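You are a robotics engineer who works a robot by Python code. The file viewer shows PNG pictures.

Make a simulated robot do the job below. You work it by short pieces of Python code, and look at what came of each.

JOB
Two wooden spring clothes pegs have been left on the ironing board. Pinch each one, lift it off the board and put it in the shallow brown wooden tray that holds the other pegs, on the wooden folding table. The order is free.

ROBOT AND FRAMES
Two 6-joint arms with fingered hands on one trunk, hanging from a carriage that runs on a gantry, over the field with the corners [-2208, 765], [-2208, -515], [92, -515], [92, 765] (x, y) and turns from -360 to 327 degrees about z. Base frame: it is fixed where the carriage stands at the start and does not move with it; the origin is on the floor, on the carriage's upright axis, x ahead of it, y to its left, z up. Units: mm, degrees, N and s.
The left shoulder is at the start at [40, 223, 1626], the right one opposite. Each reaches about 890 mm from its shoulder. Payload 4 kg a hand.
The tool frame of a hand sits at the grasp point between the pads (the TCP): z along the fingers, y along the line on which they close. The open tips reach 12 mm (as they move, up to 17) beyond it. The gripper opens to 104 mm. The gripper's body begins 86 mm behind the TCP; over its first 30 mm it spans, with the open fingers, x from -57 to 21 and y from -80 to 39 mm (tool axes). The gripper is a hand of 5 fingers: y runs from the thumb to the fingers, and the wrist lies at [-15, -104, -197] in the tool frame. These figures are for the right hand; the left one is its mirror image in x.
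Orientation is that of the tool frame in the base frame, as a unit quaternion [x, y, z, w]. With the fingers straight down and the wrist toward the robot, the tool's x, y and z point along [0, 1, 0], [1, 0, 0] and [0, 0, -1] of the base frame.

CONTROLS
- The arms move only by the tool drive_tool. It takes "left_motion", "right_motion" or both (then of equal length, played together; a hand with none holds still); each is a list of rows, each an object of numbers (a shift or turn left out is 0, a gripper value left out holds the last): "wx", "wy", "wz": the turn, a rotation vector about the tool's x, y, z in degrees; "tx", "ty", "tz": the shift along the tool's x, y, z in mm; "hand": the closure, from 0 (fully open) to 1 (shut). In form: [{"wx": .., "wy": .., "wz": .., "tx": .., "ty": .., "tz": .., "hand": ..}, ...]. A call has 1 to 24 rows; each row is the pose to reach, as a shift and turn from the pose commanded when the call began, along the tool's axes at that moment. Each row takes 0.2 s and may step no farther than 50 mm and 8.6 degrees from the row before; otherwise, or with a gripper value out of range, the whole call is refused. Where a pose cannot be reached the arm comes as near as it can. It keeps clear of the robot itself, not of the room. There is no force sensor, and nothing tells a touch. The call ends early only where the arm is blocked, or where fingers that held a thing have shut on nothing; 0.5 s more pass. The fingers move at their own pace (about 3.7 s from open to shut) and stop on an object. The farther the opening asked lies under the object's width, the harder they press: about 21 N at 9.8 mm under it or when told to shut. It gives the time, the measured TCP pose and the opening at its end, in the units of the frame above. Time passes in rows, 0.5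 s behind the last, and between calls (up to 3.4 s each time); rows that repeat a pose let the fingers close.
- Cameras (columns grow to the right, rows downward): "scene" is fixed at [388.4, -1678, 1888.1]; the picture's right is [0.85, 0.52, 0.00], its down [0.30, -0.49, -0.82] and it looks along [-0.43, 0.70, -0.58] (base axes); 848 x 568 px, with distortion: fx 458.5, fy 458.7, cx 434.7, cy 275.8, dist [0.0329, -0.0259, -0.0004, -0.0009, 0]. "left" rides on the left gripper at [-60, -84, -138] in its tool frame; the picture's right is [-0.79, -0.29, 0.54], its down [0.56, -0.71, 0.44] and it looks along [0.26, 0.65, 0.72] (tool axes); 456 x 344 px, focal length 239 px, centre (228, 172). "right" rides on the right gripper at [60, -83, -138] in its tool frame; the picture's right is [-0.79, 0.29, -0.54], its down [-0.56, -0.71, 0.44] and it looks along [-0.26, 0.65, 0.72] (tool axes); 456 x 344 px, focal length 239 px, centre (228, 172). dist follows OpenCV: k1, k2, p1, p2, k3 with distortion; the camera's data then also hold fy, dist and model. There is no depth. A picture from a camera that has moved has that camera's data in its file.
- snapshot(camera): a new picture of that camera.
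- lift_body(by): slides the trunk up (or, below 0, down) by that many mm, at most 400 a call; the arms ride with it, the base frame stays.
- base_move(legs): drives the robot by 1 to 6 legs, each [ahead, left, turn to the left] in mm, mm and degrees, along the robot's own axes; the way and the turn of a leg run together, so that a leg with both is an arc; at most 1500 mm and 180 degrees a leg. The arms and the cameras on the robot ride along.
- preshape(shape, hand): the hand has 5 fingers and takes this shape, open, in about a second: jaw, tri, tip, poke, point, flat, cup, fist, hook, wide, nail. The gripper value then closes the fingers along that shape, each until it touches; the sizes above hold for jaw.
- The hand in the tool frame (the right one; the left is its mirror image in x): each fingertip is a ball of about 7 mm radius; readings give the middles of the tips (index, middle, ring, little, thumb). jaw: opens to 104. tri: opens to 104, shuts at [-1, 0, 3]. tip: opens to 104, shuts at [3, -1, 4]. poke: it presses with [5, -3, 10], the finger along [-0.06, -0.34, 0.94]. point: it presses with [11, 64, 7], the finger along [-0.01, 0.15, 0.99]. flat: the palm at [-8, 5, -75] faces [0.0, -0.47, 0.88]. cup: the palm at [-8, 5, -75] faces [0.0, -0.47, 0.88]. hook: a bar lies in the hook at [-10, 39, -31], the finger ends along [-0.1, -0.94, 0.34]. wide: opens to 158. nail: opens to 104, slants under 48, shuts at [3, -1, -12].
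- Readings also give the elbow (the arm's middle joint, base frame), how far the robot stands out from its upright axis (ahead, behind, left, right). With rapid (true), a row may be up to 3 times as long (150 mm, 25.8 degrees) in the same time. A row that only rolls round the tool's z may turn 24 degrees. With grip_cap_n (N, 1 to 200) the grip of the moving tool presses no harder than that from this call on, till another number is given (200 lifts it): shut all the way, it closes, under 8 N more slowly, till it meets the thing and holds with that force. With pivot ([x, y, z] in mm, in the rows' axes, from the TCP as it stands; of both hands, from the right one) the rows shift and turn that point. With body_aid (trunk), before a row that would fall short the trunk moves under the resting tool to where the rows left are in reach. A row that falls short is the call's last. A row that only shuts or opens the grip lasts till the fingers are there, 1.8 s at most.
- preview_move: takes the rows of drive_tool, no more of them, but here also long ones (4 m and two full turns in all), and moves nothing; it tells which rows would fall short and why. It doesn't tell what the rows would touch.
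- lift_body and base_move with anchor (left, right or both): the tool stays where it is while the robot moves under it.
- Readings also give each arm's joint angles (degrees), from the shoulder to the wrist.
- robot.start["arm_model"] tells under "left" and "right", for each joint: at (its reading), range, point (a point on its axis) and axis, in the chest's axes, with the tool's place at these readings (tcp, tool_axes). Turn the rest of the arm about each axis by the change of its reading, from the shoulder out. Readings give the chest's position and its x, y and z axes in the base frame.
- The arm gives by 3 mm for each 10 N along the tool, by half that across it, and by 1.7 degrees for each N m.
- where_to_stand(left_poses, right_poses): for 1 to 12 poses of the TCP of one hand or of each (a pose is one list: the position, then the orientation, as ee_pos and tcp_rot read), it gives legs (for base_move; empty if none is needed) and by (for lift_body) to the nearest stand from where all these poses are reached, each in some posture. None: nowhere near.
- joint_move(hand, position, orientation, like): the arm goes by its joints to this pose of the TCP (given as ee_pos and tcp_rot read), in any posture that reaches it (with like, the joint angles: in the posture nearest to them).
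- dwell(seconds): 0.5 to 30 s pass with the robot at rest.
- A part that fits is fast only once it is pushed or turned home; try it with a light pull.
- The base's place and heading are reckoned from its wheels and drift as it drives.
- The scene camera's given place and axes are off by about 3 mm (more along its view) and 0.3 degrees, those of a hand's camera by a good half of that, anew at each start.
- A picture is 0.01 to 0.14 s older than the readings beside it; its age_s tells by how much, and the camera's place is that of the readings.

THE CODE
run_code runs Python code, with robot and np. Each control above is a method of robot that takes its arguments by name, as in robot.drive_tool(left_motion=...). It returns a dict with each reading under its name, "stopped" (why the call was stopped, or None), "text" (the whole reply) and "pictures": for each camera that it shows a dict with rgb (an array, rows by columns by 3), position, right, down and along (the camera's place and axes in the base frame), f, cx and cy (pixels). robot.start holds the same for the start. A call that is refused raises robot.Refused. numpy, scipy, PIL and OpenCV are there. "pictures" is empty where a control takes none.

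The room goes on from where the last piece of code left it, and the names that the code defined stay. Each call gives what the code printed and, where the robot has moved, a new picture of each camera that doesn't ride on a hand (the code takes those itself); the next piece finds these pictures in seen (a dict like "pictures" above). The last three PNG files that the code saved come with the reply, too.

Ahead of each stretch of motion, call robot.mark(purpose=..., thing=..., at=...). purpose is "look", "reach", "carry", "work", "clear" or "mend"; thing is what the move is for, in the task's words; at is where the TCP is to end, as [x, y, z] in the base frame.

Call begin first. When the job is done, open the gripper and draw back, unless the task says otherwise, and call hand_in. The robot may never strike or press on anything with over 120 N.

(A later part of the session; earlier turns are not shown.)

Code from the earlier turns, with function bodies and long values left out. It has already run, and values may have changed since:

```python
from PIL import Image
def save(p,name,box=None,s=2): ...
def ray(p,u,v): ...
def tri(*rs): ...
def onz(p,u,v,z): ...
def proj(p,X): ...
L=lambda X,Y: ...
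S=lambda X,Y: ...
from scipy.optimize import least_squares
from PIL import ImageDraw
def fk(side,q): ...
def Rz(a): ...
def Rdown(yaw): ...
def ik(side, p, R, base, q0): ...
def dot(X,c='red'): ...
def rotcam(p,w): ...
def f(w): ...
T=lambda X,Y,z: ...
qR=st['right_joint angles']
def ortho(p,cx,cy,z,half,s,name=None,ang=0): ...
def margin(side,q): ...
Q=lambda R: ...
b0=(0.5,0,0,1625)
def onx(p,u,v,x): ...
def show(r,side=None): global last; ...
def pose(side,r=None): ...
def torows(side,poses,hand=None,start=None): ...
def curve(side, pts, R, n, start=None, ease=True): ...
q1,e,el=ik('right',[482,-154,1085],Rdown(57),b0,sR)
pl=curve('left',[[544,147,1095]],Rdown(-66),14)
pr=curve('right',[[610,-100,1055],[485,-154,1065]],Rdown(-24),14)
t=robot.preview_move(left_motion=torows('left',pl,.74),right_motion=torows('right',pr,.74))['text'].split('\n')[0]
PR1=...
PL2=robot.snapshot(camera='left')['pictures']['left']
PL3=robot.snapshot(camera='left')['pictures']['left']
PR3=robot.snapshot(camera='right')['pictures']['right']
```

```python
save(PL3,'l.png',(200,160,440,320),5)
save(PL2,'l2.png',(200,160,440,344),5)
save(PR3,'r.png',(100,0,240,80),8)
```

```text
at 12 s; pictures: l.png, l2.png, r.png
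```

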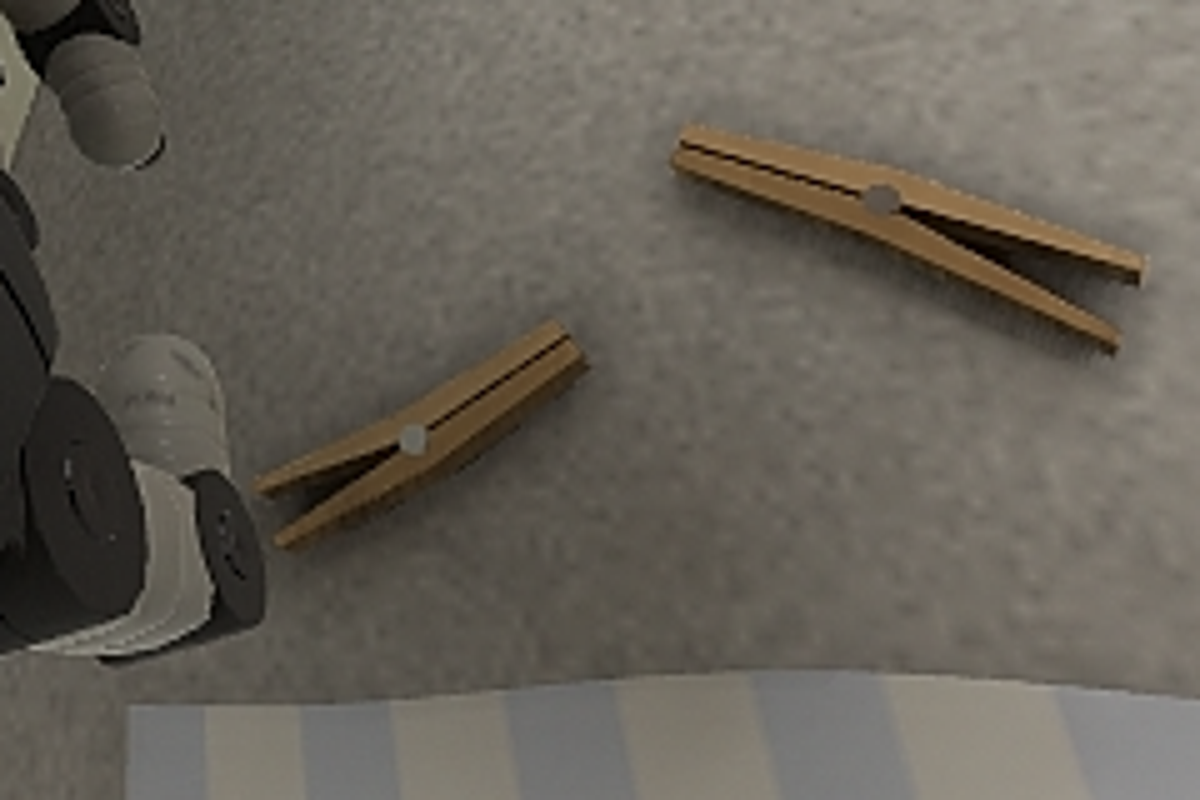

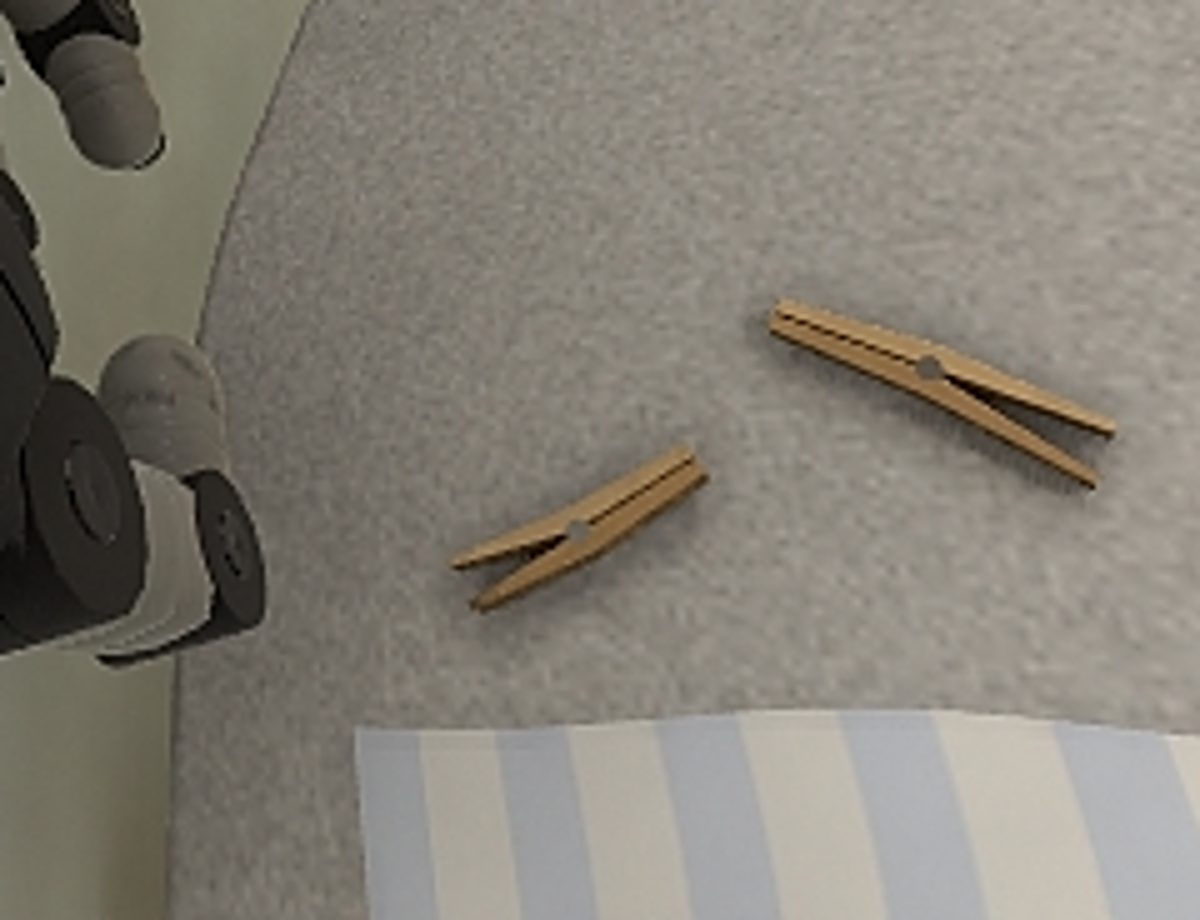

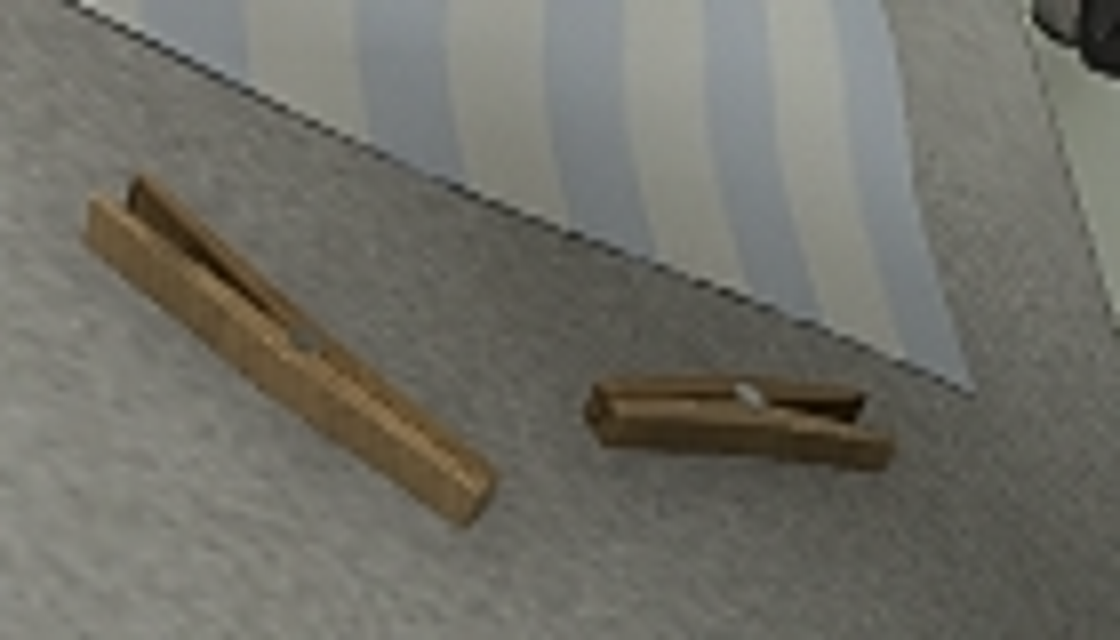

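```python
l3=lambda X,Y:ray(PL3,200+X/5,160+Y/5);l2=lambda X,Y:ray(PL2,200+X/5,160+Y/5);r3=lambda X,Y:ray(PR3,100+X/8,Y/8)
F={'Bs':((413,439),(577,531),(750,396)),'Bh':((566,335),(694,455),(603,395)),'Bt1':((257,485),(452,563),(862,390)),'Bt2':((277,540),(473,605),(892,438)),
'As':((881,199),(930,367),(305,340)),'Ah':((681,144),(776,313),(482,478)),'At1':((1146,264),(1114,427),(95,197)),'At2':((1119,336),(1098,480),(140,177)),'cloth':((130,706),(356,728),(974,391))}
for k,(a,b,c) in F.items(): print(k,tri(l3(*a),l2(*b)),tri(l3(*a),r3(*c)))
print('bottom corners',[tri(l3(*a),r3(*c)) for a,c in [((588,364),(585,412))]])
p,R=pose('left')
for i in(0,4): print((proj(PL3,p+R@last['left_fingertips'][i])-[200,160])*5)
ortho(PL3,590,280,890,90,6,'a.png');
```

```text
Bs (array([628.1, 298.5, 894.5]), [0.1, 0.1]) (array([627.8, 298. , 890.5]), [1.7, 1.7])
Bh (array([597.3, 281.1, 893.5]), [0.3, 0.3]) (array([595.9, 280.9, 890. ]), [2.4, 2.4])
Bt1 (array([662.8, 305.3, 892.6]), [0.3, 0.3]) (array([655. , 307. , 897.2]), [4.7, 4.7])
Bt2 (array([657.2, 316.1, 894.5]), [0.2, 0.2]) (array([664.5, 313.9, 883.1]), [1.4, 1.4])
As (array([542.1, 263.4, 892.5]), [0.5, 0.5]) (array([540.7, 263.1, 890.5]), [1.9, 1.9])
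Ah (array([572.3, 246. , 890.7]), [0.2, 0.2]) (array([570.3, 246.3, 889.8]), [2.4, 2.4])
At1 (array([510.5, 279. , 890. ]), [0.2, 0.2]) (array([508.7, 279.1, 889.6]), [1.9, 1.9])
At2 (array([516.8, 290.6, 893.6]), [0.5, 0.5]) (array([515.2, 289.5, 889.2]), [1.6, 1.6])
cloth (array([695.8, 346.1, 885.1]), [0.3, 0.3]) (array([695.9, 346. , 883. ]), [1.1, 1.1])
bottom corners [(array([595. , 284.5, 882.6]), [1.8, 1.8])]
[135.1 136. ]
[189.5 424.3]
at 12 s; pictures: a.png
```

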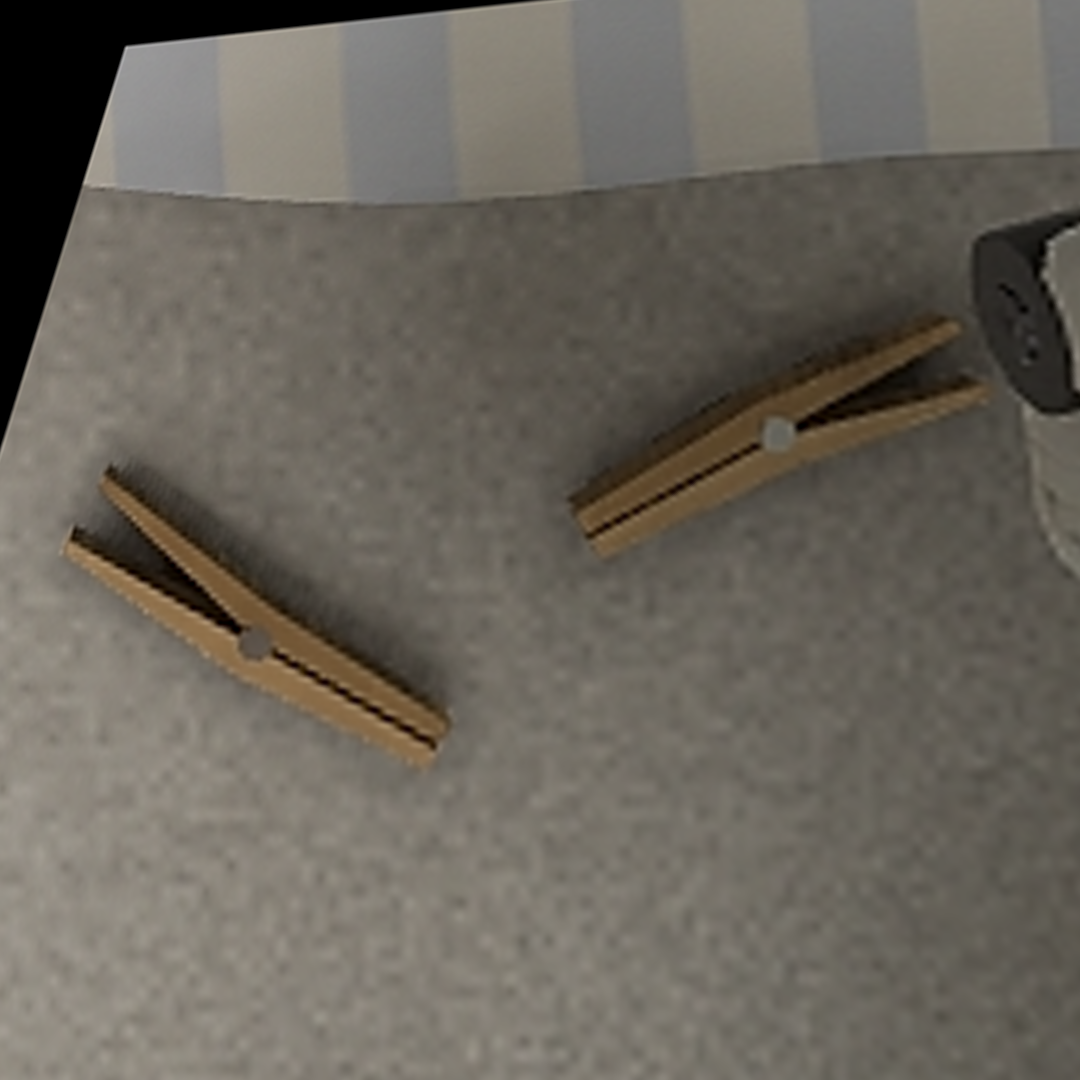

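```python
def tipview(p,side,name,r=None,box=(190,160,270,280),s=8):
    r=r or last
    im=Image.fromarray(np.clip(p['rgb']*1.5,0,255).astype(np.uint8)).crop(box);im=im.resize((im.width*s,im.height*s),Image.BICUBIC);d=ImageDraw.Draw(im)
    pp,R=pose(side,r)
    for i in(0,4):
        X=pp+R@r[side+'_fingertips'][i];u=(proj(p,X)-box[:2])*s;rad=7*p['f']/((X-p['position'])@p['along'])*s
        d.ellipse([u[0]-rad,u[1]-rad,u[0]+rad,u[1]+rad],outline='red');print(side,u,rad)
    im.save(name)
tipview(PL3,'left','l.png');tipview(PR3,'right','r.png')
for p,s in((PL3,'left'),(PR3,'right')):
    pp,R=pose(s);print(R.T@(p['position']-pp))
r3read=last
```

```text
left [296.2 217.6] 78.52804566924094
left [383.2 678.9] 92.98929676685376
right [320.7 215.8] 78.53439720014063
right [258.7 669.4] 91.66734035190504
[ -58.6  -82.3 -138.9]
[  59.8  -84.  -138.6]
at 12 s; pictures: l.png, r.png
```

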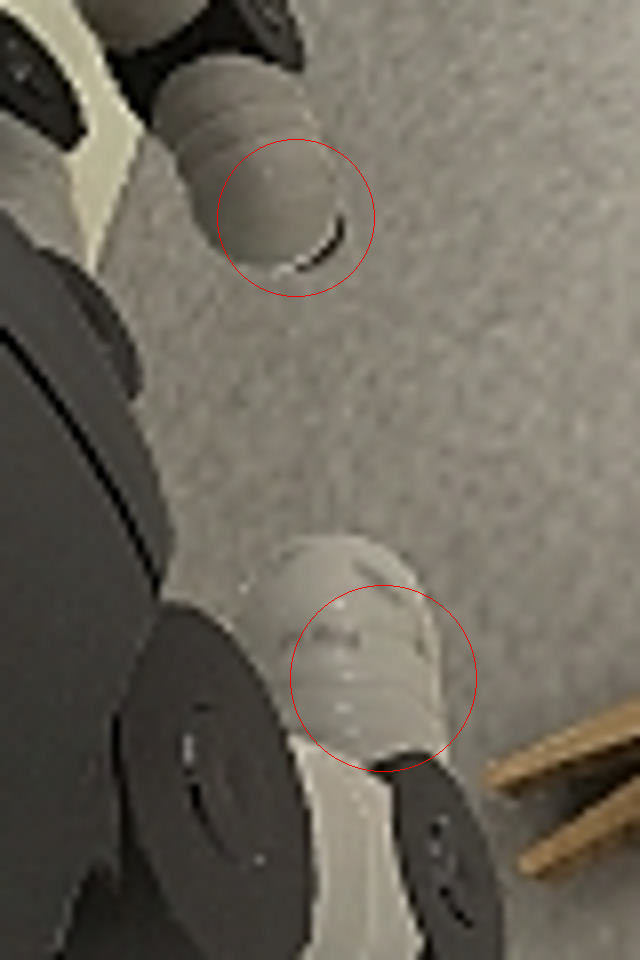

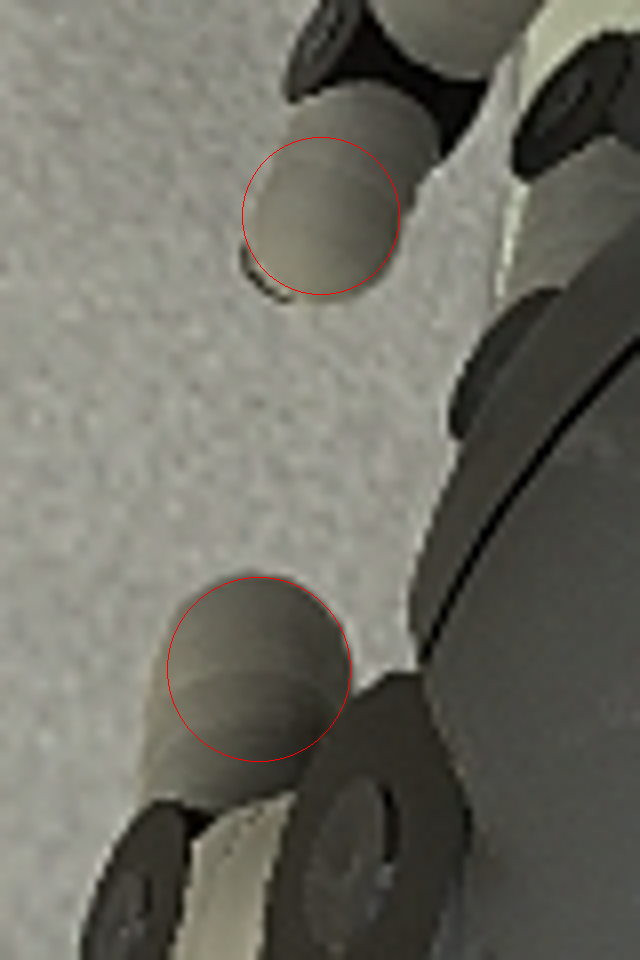

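```python
CAL={}
for side,p,obs,nom in(('left',PL3,[(272,192),(337,628)],[-60,-84,-138]),('right',PR3,[(322,226),(258,665)],[60,-83,-138])):
    pp,R=pose(side);ax={k:R.T@p[k] for k in('right','down','along')}
    def f(c):
        q=dict(p);q.update(ax);q['position']=c
        r=[(proj(q,last[side+'_fingertips'][i])-(np.array(o)/8+[190,160]))/1.0 for i,o in zip((0,4),obs)]
        return np.r_[r[0],r[1],(c-nom)/1.7]
    s=least_squares(f,np.array(nom,float));CAL[side]=dict(ax,position=s.x);print(side,s.x,s.fun)
def calpic(p,side,r=None):
    pp,R=pose(side,r);q=dict(p);c=CAL[side]
    q['position']=pp+R@c['position']
    for k in('right','down','along'):q[k]=R@c[k]
    return q
def snap(side): return calpic(robot.snapshot(camera=side)['pictures'][side],side)
cL=calpic(PL3,'left');cR=calpic(PR3,'right')
for k,(a,b,c) in F.items():
    if k[:2]!='Bt':print(k,tri(ray(cL,200+a[0]/5,160+a[1]/5),ray(cR,100+c[0]/8,c[1]/8)),onz(cL,200+a[0]/5,160+a[1]/5,890))
```

```text
left [ -59.9  -86.4 -137.7] [-0.9 -0.7  0.9  1.   0.  -1.4  0.2]
right [  60.   -83.9 -138.6] [-0.1 -1.   0.1  0.9 -0.  -0.5 -0.4]
Bs (array([627.1, 300.5, 888.6]), [0.1, 0.1]) [626.5 300.9 890. ]
Bh (array([595. , 283.4, 888.2]), [0.7, 0.7]) [595.2 283.8 890. ]
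As (array([539.5, 265.8, 888.9]), [0.3, 0.3]) [539.7 266.1 890. ]
Ah (array([569.2, 248.7, 888. ]), [0.7, 0.7]) [569.6 249.4 890. ]
At1 (array([507.4, 282. , 888.2]), [0.3, 0.3]) [508.  282.5 890. ]
At2 (array([513.9, 292.3, 887.8]), [0.0, 0.0]) [514.2 292.9 890. ]
cloth (array([695.8, 348.9, 880.7]), [0.6, 0.6]) [688.9 349.1 890. ]
at 12 s; pictures: none, as the robot has not moved
```

```python
Bs=np.array([627.1,300.5,888.5]);As=np.array([539.5,265.8,888.5])
RL=Rdown(-53);midL=np.array([-4,-0.8,-12.5])
gB=Bs-1.5*np.array([np.cos(np.radians(25)),np.sin(np.radians(25)),0])
tg=gB-RL@midL;tg[2]=880.5;print(tg)
rows=torows('left',curve('left',[tg+[0,0,40],tg],RL,7))
t=robot.preview_move(left_motion=rows)['text'];print(t)
if t.startswith('every'):
    robot.mark(purpose='reach',thing='far clothes peg on the ironing board',at=[float(tg[0]),float(tg[1]),875])
    show(robot.drive_tool(left_motion=rows),'left')
    cL=snap('left');cR=snap('right')
    save(cL,'l.png',(160,140,320,290),6);save(cR,'r.png',(130,0,250,80),9)
```

```text
[629.4 301.6 880.5]
every row is in reach
left fingertips at the last pose, as now bent (base frame): [[636.0, 280.0, 892.0], [636.0, 309.0, 927.0], [647.0, 322.0, 935.0], [658.0, 334.0, 942.0], [616.0, 318.0, 893.0]]
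stopped None t 14.1 base [83.5, 153.0, 0.0] chest [83.5, 150.8, 1511.2]
  left [628.9, 300.3, 879.2] yaw -53.0 z [0.002, 0.001, -1.0] open 27.9 q [23.5, -3.4, 0.0, 54.0, 30.5, -57.2, -64.5] 
   tips [[-8.1, 20.4, -12.0], [9.9, -3.6, -47.4], [25.8, -7.6, -54.7], [41.8, -10.0, -62.2], [-1.7, -22.0, -13.1]]
at 14 s; pictures: scene, l.png, r.png
```

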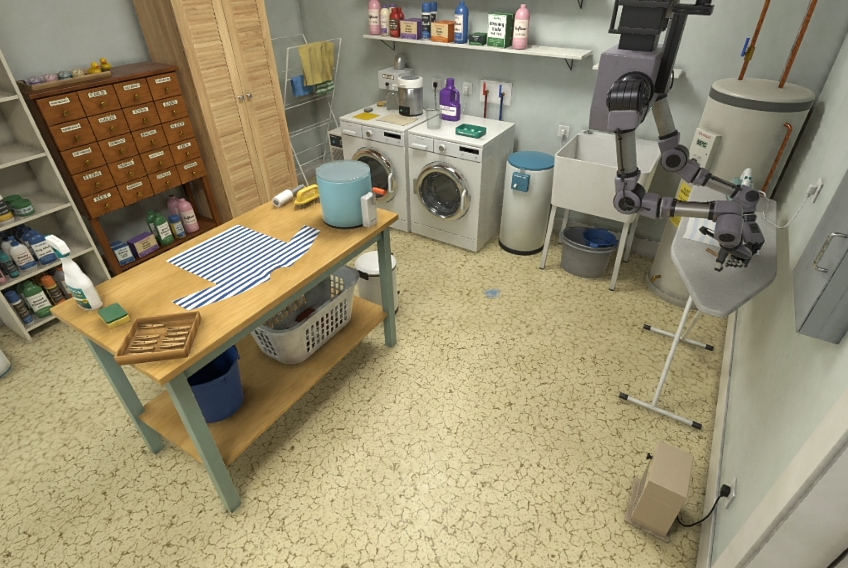

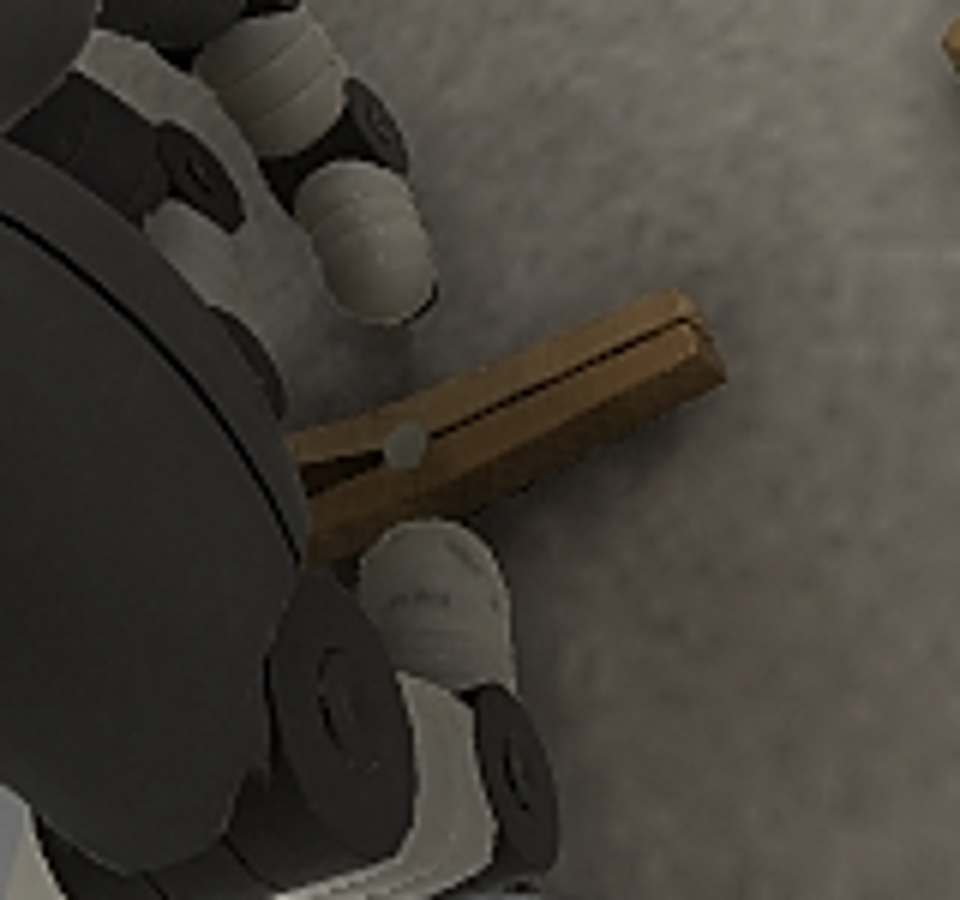

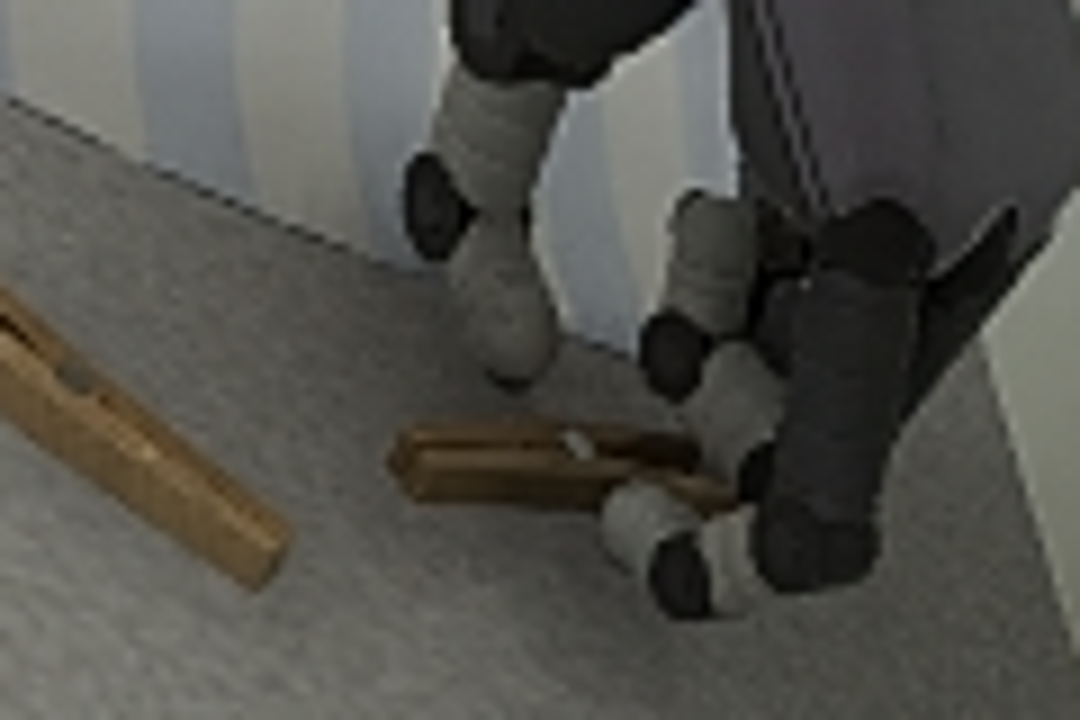

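```python
p,R=pose('left')
for n,a,b in[('spring',(405,446),(574,445)),('head',(695,318),(408,443)),('head bottom',(727,377),(388,463)),('thumb',(433,590),(512,336)),('index',(384,266),(645,523))]:
    X,e=tri(ray(cL,160+a[0]/6,140+a[1]/6),ray(cR,130+b[0]/9,b[1]/9));print(n,X,e,R.T@(X-p))
```

```text
spring [626.5 300.6 888.2] [0.2, 0.2] [-1.7 -1.7 -9. ]
head [593.9 283.9 887.6] [0.1, 0.1] [-37.8  -8.   -8.5]
head bottom [593.3 287.5 880. ] [0.3, 0.3] [-36.1 -11.2  -0.9]
thumb [614.5 316.4 893. ] [0.1, 0.1] [ -1.8 -21.5 -13.9]
index [634.3 280.  892.2] [1.2, 1.2] [ -7.8  19.5 -13. ]
at 14 s; pictures: none, as the robot has not moved
```

```python
rows=[dict(tz=3.5,ty=-.4,hand=.74),dict(tz=5.5,ty=-.6,hand=.74)]+[dict(tz=5.5,ty=-.6,hand=1)]*2
show(robot.drive_tool(left_motion=rows,grip_cap_n=5),'left');print(last['text'][:300])
cL=snap('left');cR=snap('right')
save(cL,'l.png',(160,140,320,290),6);save(cR,'r.png',(130,0,250,80),9)
```

```text
stopped None t 16.4 base [83.5, 153.0, 0.0] chest [83.5, 150.9, 1511.2]
  left [629.7, 301.6, 875.5] yaw -53.2 z [-0.001, 0.002, -1.0] open 9.5 q [24.2, -3.2, 0.0, 51.9, 31.3, -56.0, -65.6] 
   tips [[-6.9, 8.7, -11.8], [10.2, -2.9, -54.7], [26.0, -7.8, -62.0], [41.8, -9.9, -65.7], [-0.6, -14.5, -13.4]]
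clock: 16.4
left_ee_pos: [629.7, 301.6, 875.5]
left_tcp_rot: [0.949, 0.316, 0.0, -0.001]
left_opening: 9.5
left_shape: nail
left_fingertips: [[-6.9, 8.7, -11.8], [10.2, -2.9, -54.7], [26.0, -7.8, -62.0], [41.8, -9.9, -65.7], [-0.6, -14.5, -13.4]]
left_joint angles: [24.2, -3.2, 0.0, 51.9, 31.3, -56.
at 16 s; pictures: scene, l.png, r.png
```

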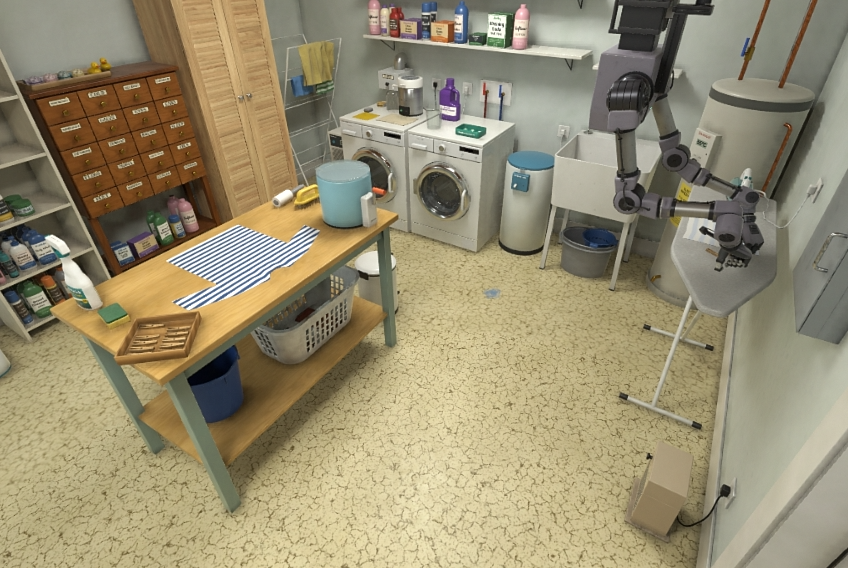

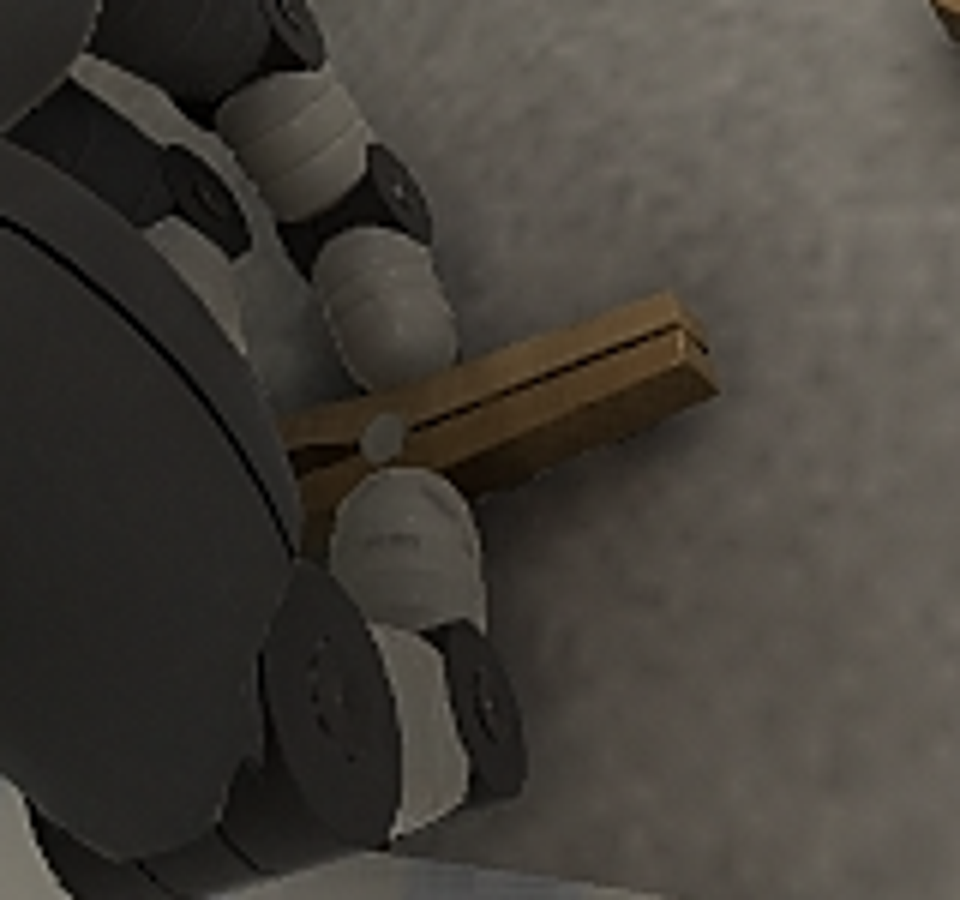

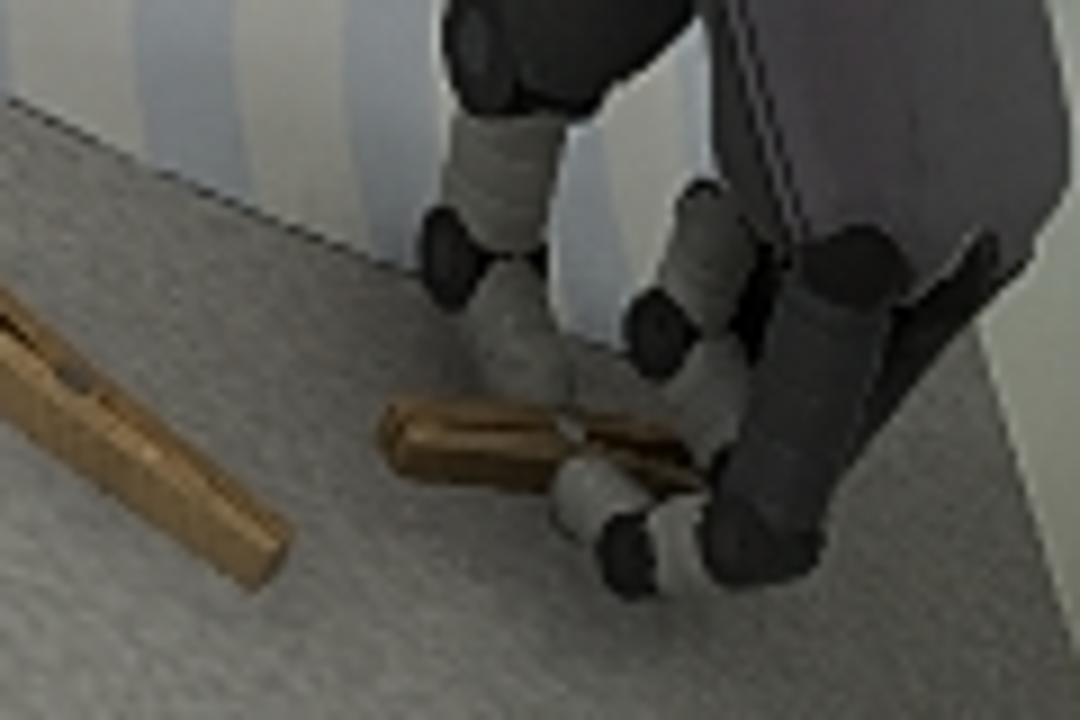

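```python
p,R=pose('left')
robot.mark(purpose='carry',thing='far clothes peg',at=[float(p[0]),float(p[1]),1085])
rows=[dict(tz=-z) for z in(8,16,24,38,60,90,125,160,188,204,210)]
t=robot.preview_move(left_motion=rows)['text'];print(t[:200])
if t.startswith('every'):
    show(robot.drive_tool(left_motion=rows),'left')
    cL=snap('left');save(cL,'l.png')
    sc=robot.snapshot(camera='scene')['pictures']['scene'];save(sc,'a.png',(650,130,830,310),5)
```

```text
every row is in reach
left fingertips at the last pose, as now bent (base frame): [[629.0, 290.0, 1097.0], [636.0, 310.0, 1139.0], [646.0, 322.0, 1147.0], [657.0, 334.0, 1151.0], [620.0, 313.0, 1098.0
stopped None t 19.1 base [83.5, 153.0, 0.0] chest [83.5, 150.9, 1511.2]
  left [628.7, 303.5, 1084.2] yaw -53.2 z [-0.001, 0.002, -1.0] open 9.1 q [20.9, -5.4, 0.0, 95.1, 23.3, -91.6, -46.5] 
   tips [[-6.9, 8.7, -11.8], [9.4, -3.5, -56.6], [26.6, -4.0, -64.9], [43.3, -7.9, -69.4], [-0.6, -14.5, -13.4]]
at 19 s; pictures: scene, l.png, a.png
```

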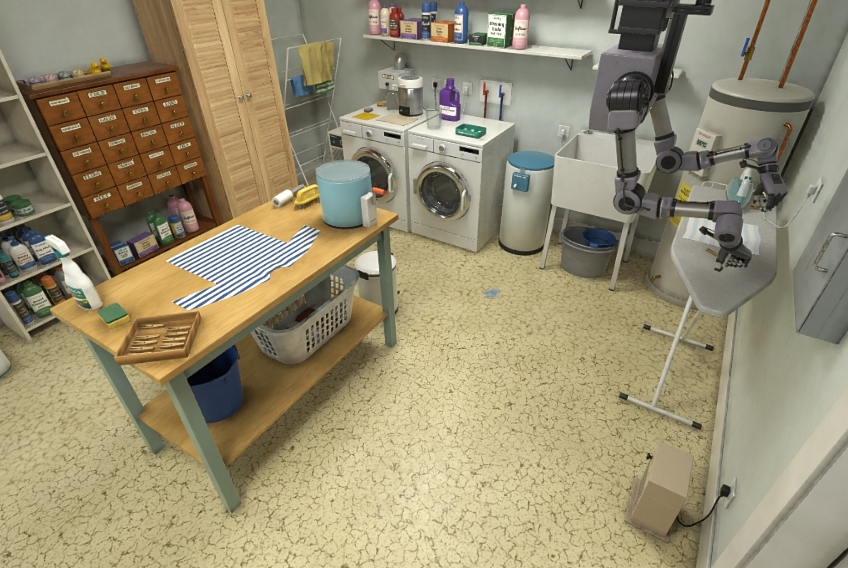

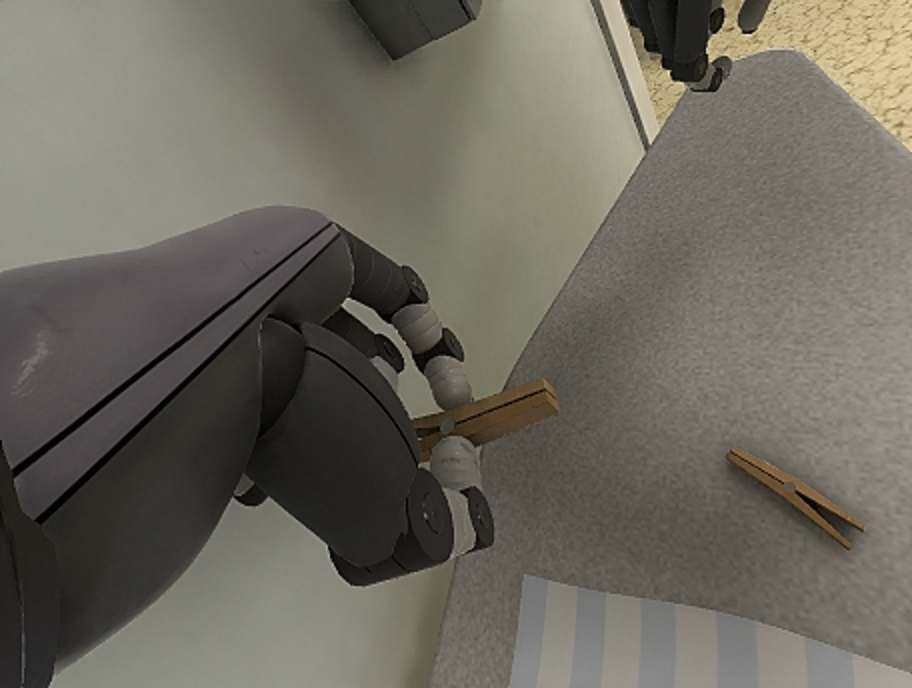

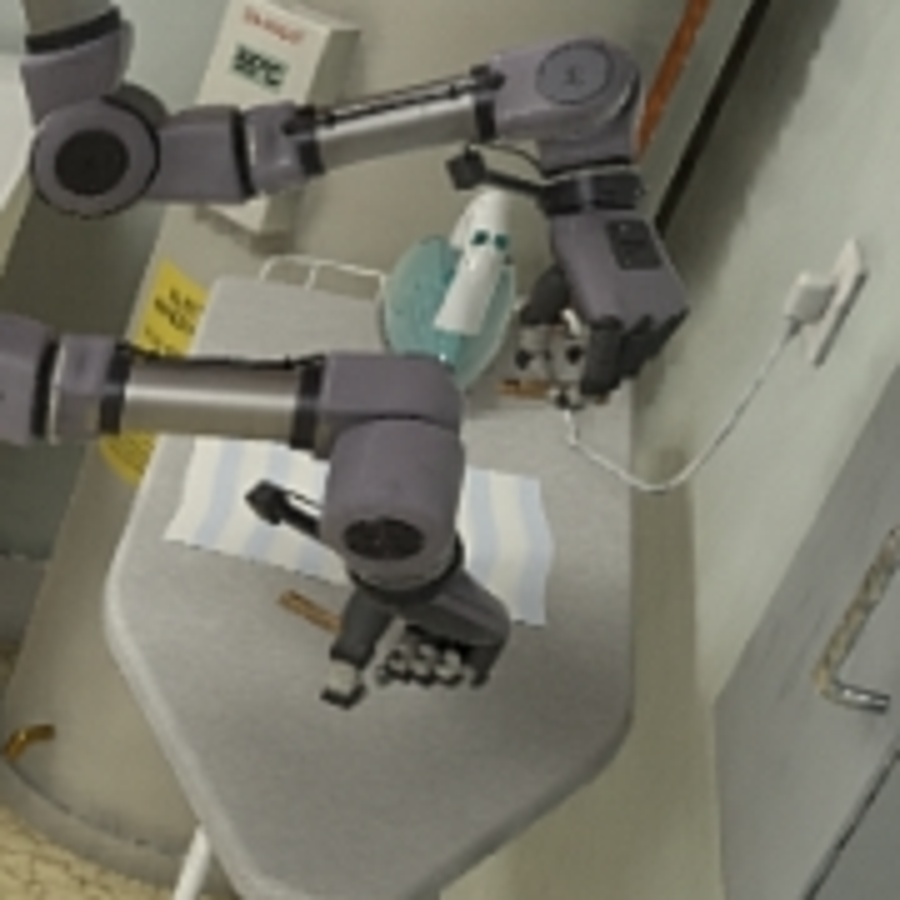

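```python
robot.mark(purpose='reach',thing='near clothes peg on the ironing board',at=[543,264,875])
show(robot.base_move(legs=[[-24,268,0]]))
cL=snap('left');cR=snap('right');save(cL,'l.png');save(cR,'r.png')
o1=ortho(cR,540,266,888.3,50,6);o2=ortho(cL,540,266,888.3,50,6);Image.fromarray(np.hstack([o1,o2])).save('a.png')
```

```text
stopped None t 21.2 base [56.8, 419.2, -0.3] chest [60.1, 419.9, 1509.9]
  left [604.1, 571.9, 1082.8] yaw -53.2 z [-0.001, 0.002, -1.0] open 9.1 q [20.9, -5.4, 0.0, 95.0, 23.3, -91.6, -46.5] 
   tips [[-6.9, 8.7, -11.8], [9.4, -3.5, -56.6], [26.6, -4.0, -64.9], [43.3, -7.9, -69.4], [-1.3, -15.4, -13.4]]
  right [542.7, 265.4, 969.9] yaw 57.1 z [0.002, -0.001, -1.0] open 26.1 q [8.8, -4.1, 0.0, 91.0, 26.8, -79.3, -57.5] 
   tips [[8.9, 19.3, -12.3], [-9.8, -3.6, -47.9], [-26.3, -8.1, -54.6], [-42.9, -9.8, -61.7], [0.6, -21.3, -12.7]]
at 21 s; pictures: scene, l.png, r.png, a.png
```

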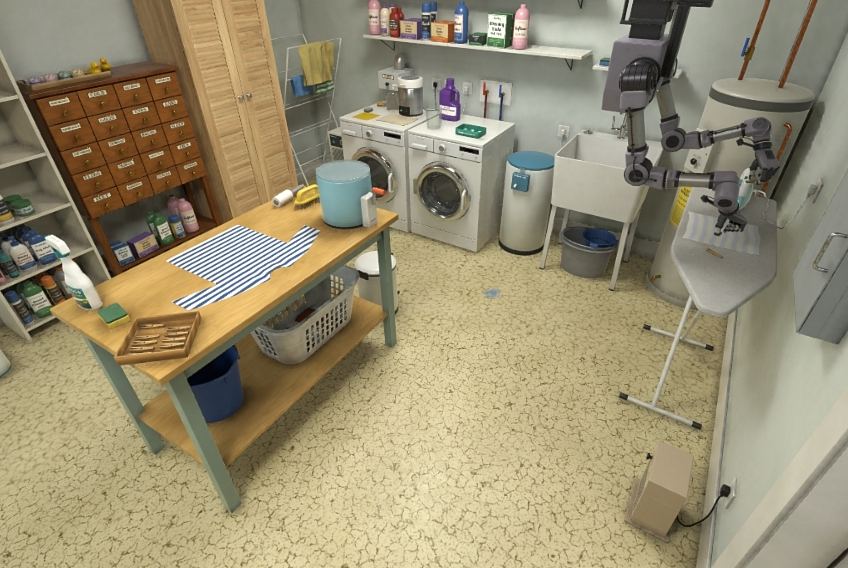

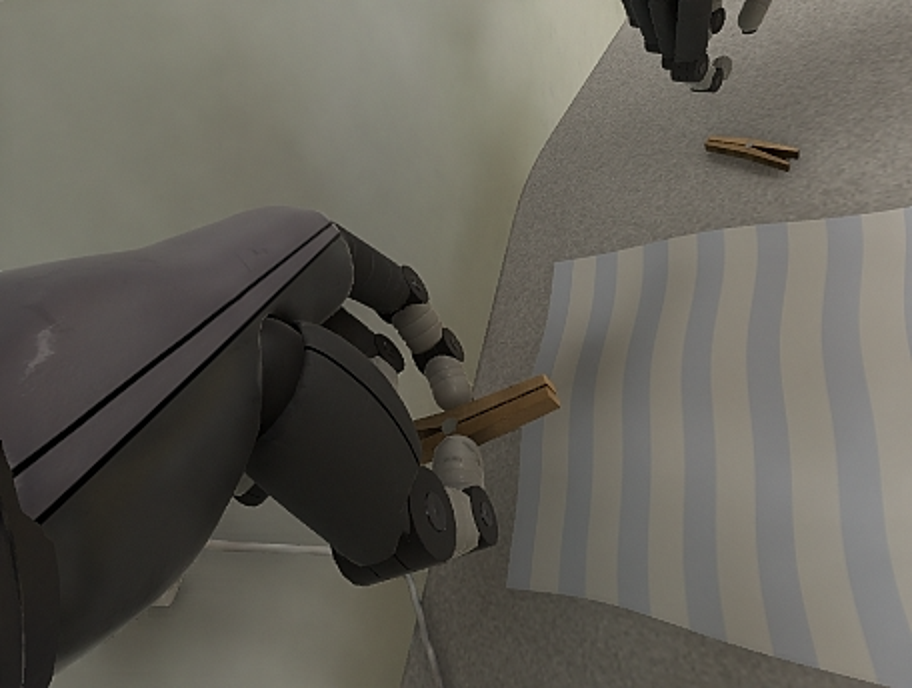

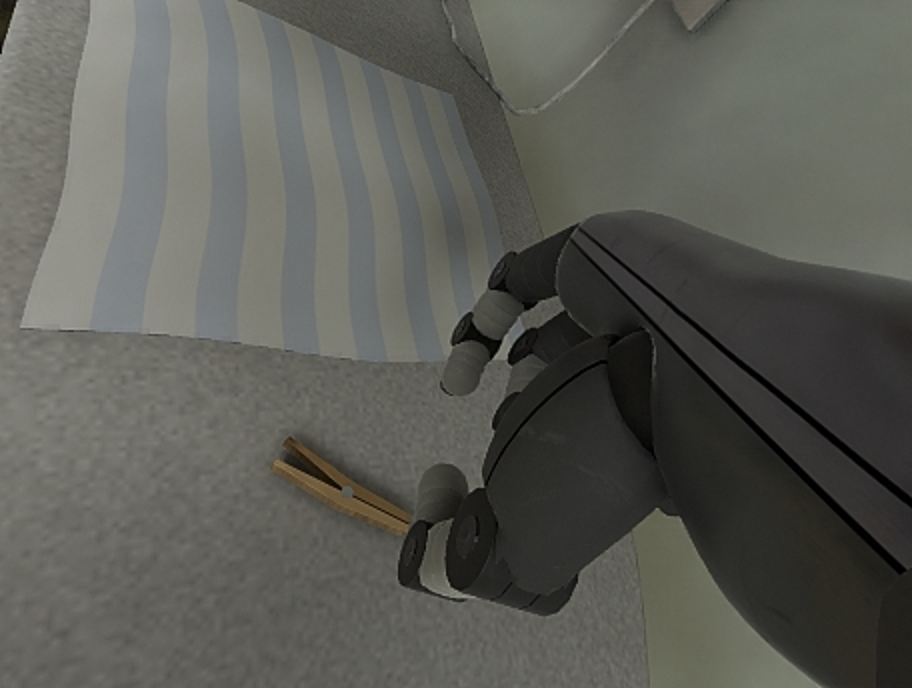

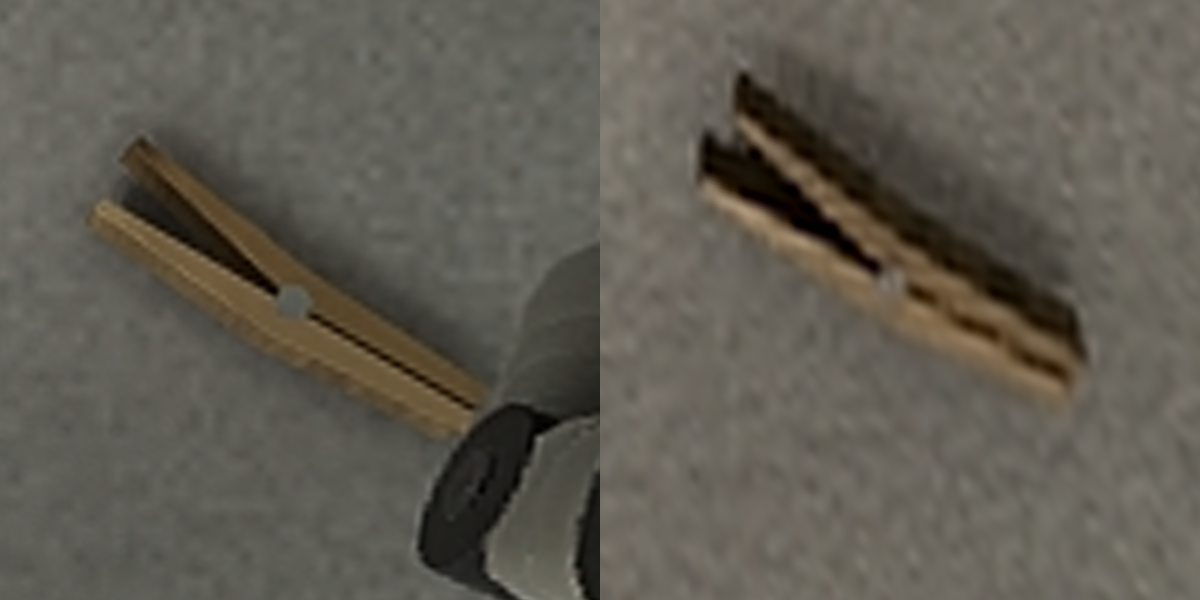

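```python
As=np.array([538.6,265.6,888.5]);RR=Rdown(44);midR=np.array([4,-1.5,-12.5])
gA=As+1.5*np.array([np.cos(np.radians(-33.4)),np.sin(np.radians(-33.4)),0])
tg=gA-RR@midR;tg[2]=880;print(tg)
ps=curve('right',[tg+[0,0,40],tg],RR,7)+[(tg-[0,0,d],RR) for d in(3.5,5.3,5.3,5.3)]
rows=torows('right',ps,[.74]*9+[1,1])
t=robot.preview_move(right_motion=rows)['text'];print(t[:200])
if t.startswith('every'):
    show(robot.drive_tool(right_motion=rows,grip_cap_n=5))
    cL=snap('left');cR=snap('right')
    save(cR,'r.png',(136,140,296,290),6);save(cL,'l.png',(320,30,440,110),9)
```

```text
[543.7 262.9 880. ]
every row is in reach
right fingertips at the last pose, as now bent (base frame): [[552.0, 282.0, 887.0], [547.0, 253.0, 922.0], [556.0, 239.0, 930.0], [565.0, 225.0, 937.0], [527.0, 249.0, 888.0]]
stopped None t 25.0 base [56.8, 419.7, -0.3] chest [60.1, 420.3, 1509.9]
  left [604.1, 572.2, 1082.8] yaw -53.2 z [-0.001, 0.002, -1.0] open 9.1 q [20.9, -5.4, 0.0, 95.0, 23.3, -91.6, -46.5] 
   tips [[-6.9, 8.7, -11.8], [9.4, -3.5, -56.6], [26.6, -4.0, -64.9], [43.3, -7.9, -69.4], [-1.3, -15.4, -13.4]]
  right [541.7, 262.6, 875.3] yaw 44.1 z [-0.001, 0.003, -1.0] open 9.5 q [8.3, -4.6, 0.0, 73.6, 24.9, -56.8, -53.6] 
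   tips [[7.6, 9.8, -12.2], [-10.5, -3.5, -53.8], [-26.3, -7.2, -62.7], [-41.4, -10.1, -67.0], [-0.8, -14.8, -13.6]]
at 25 s; pictures: scene, r.png, l.png
```

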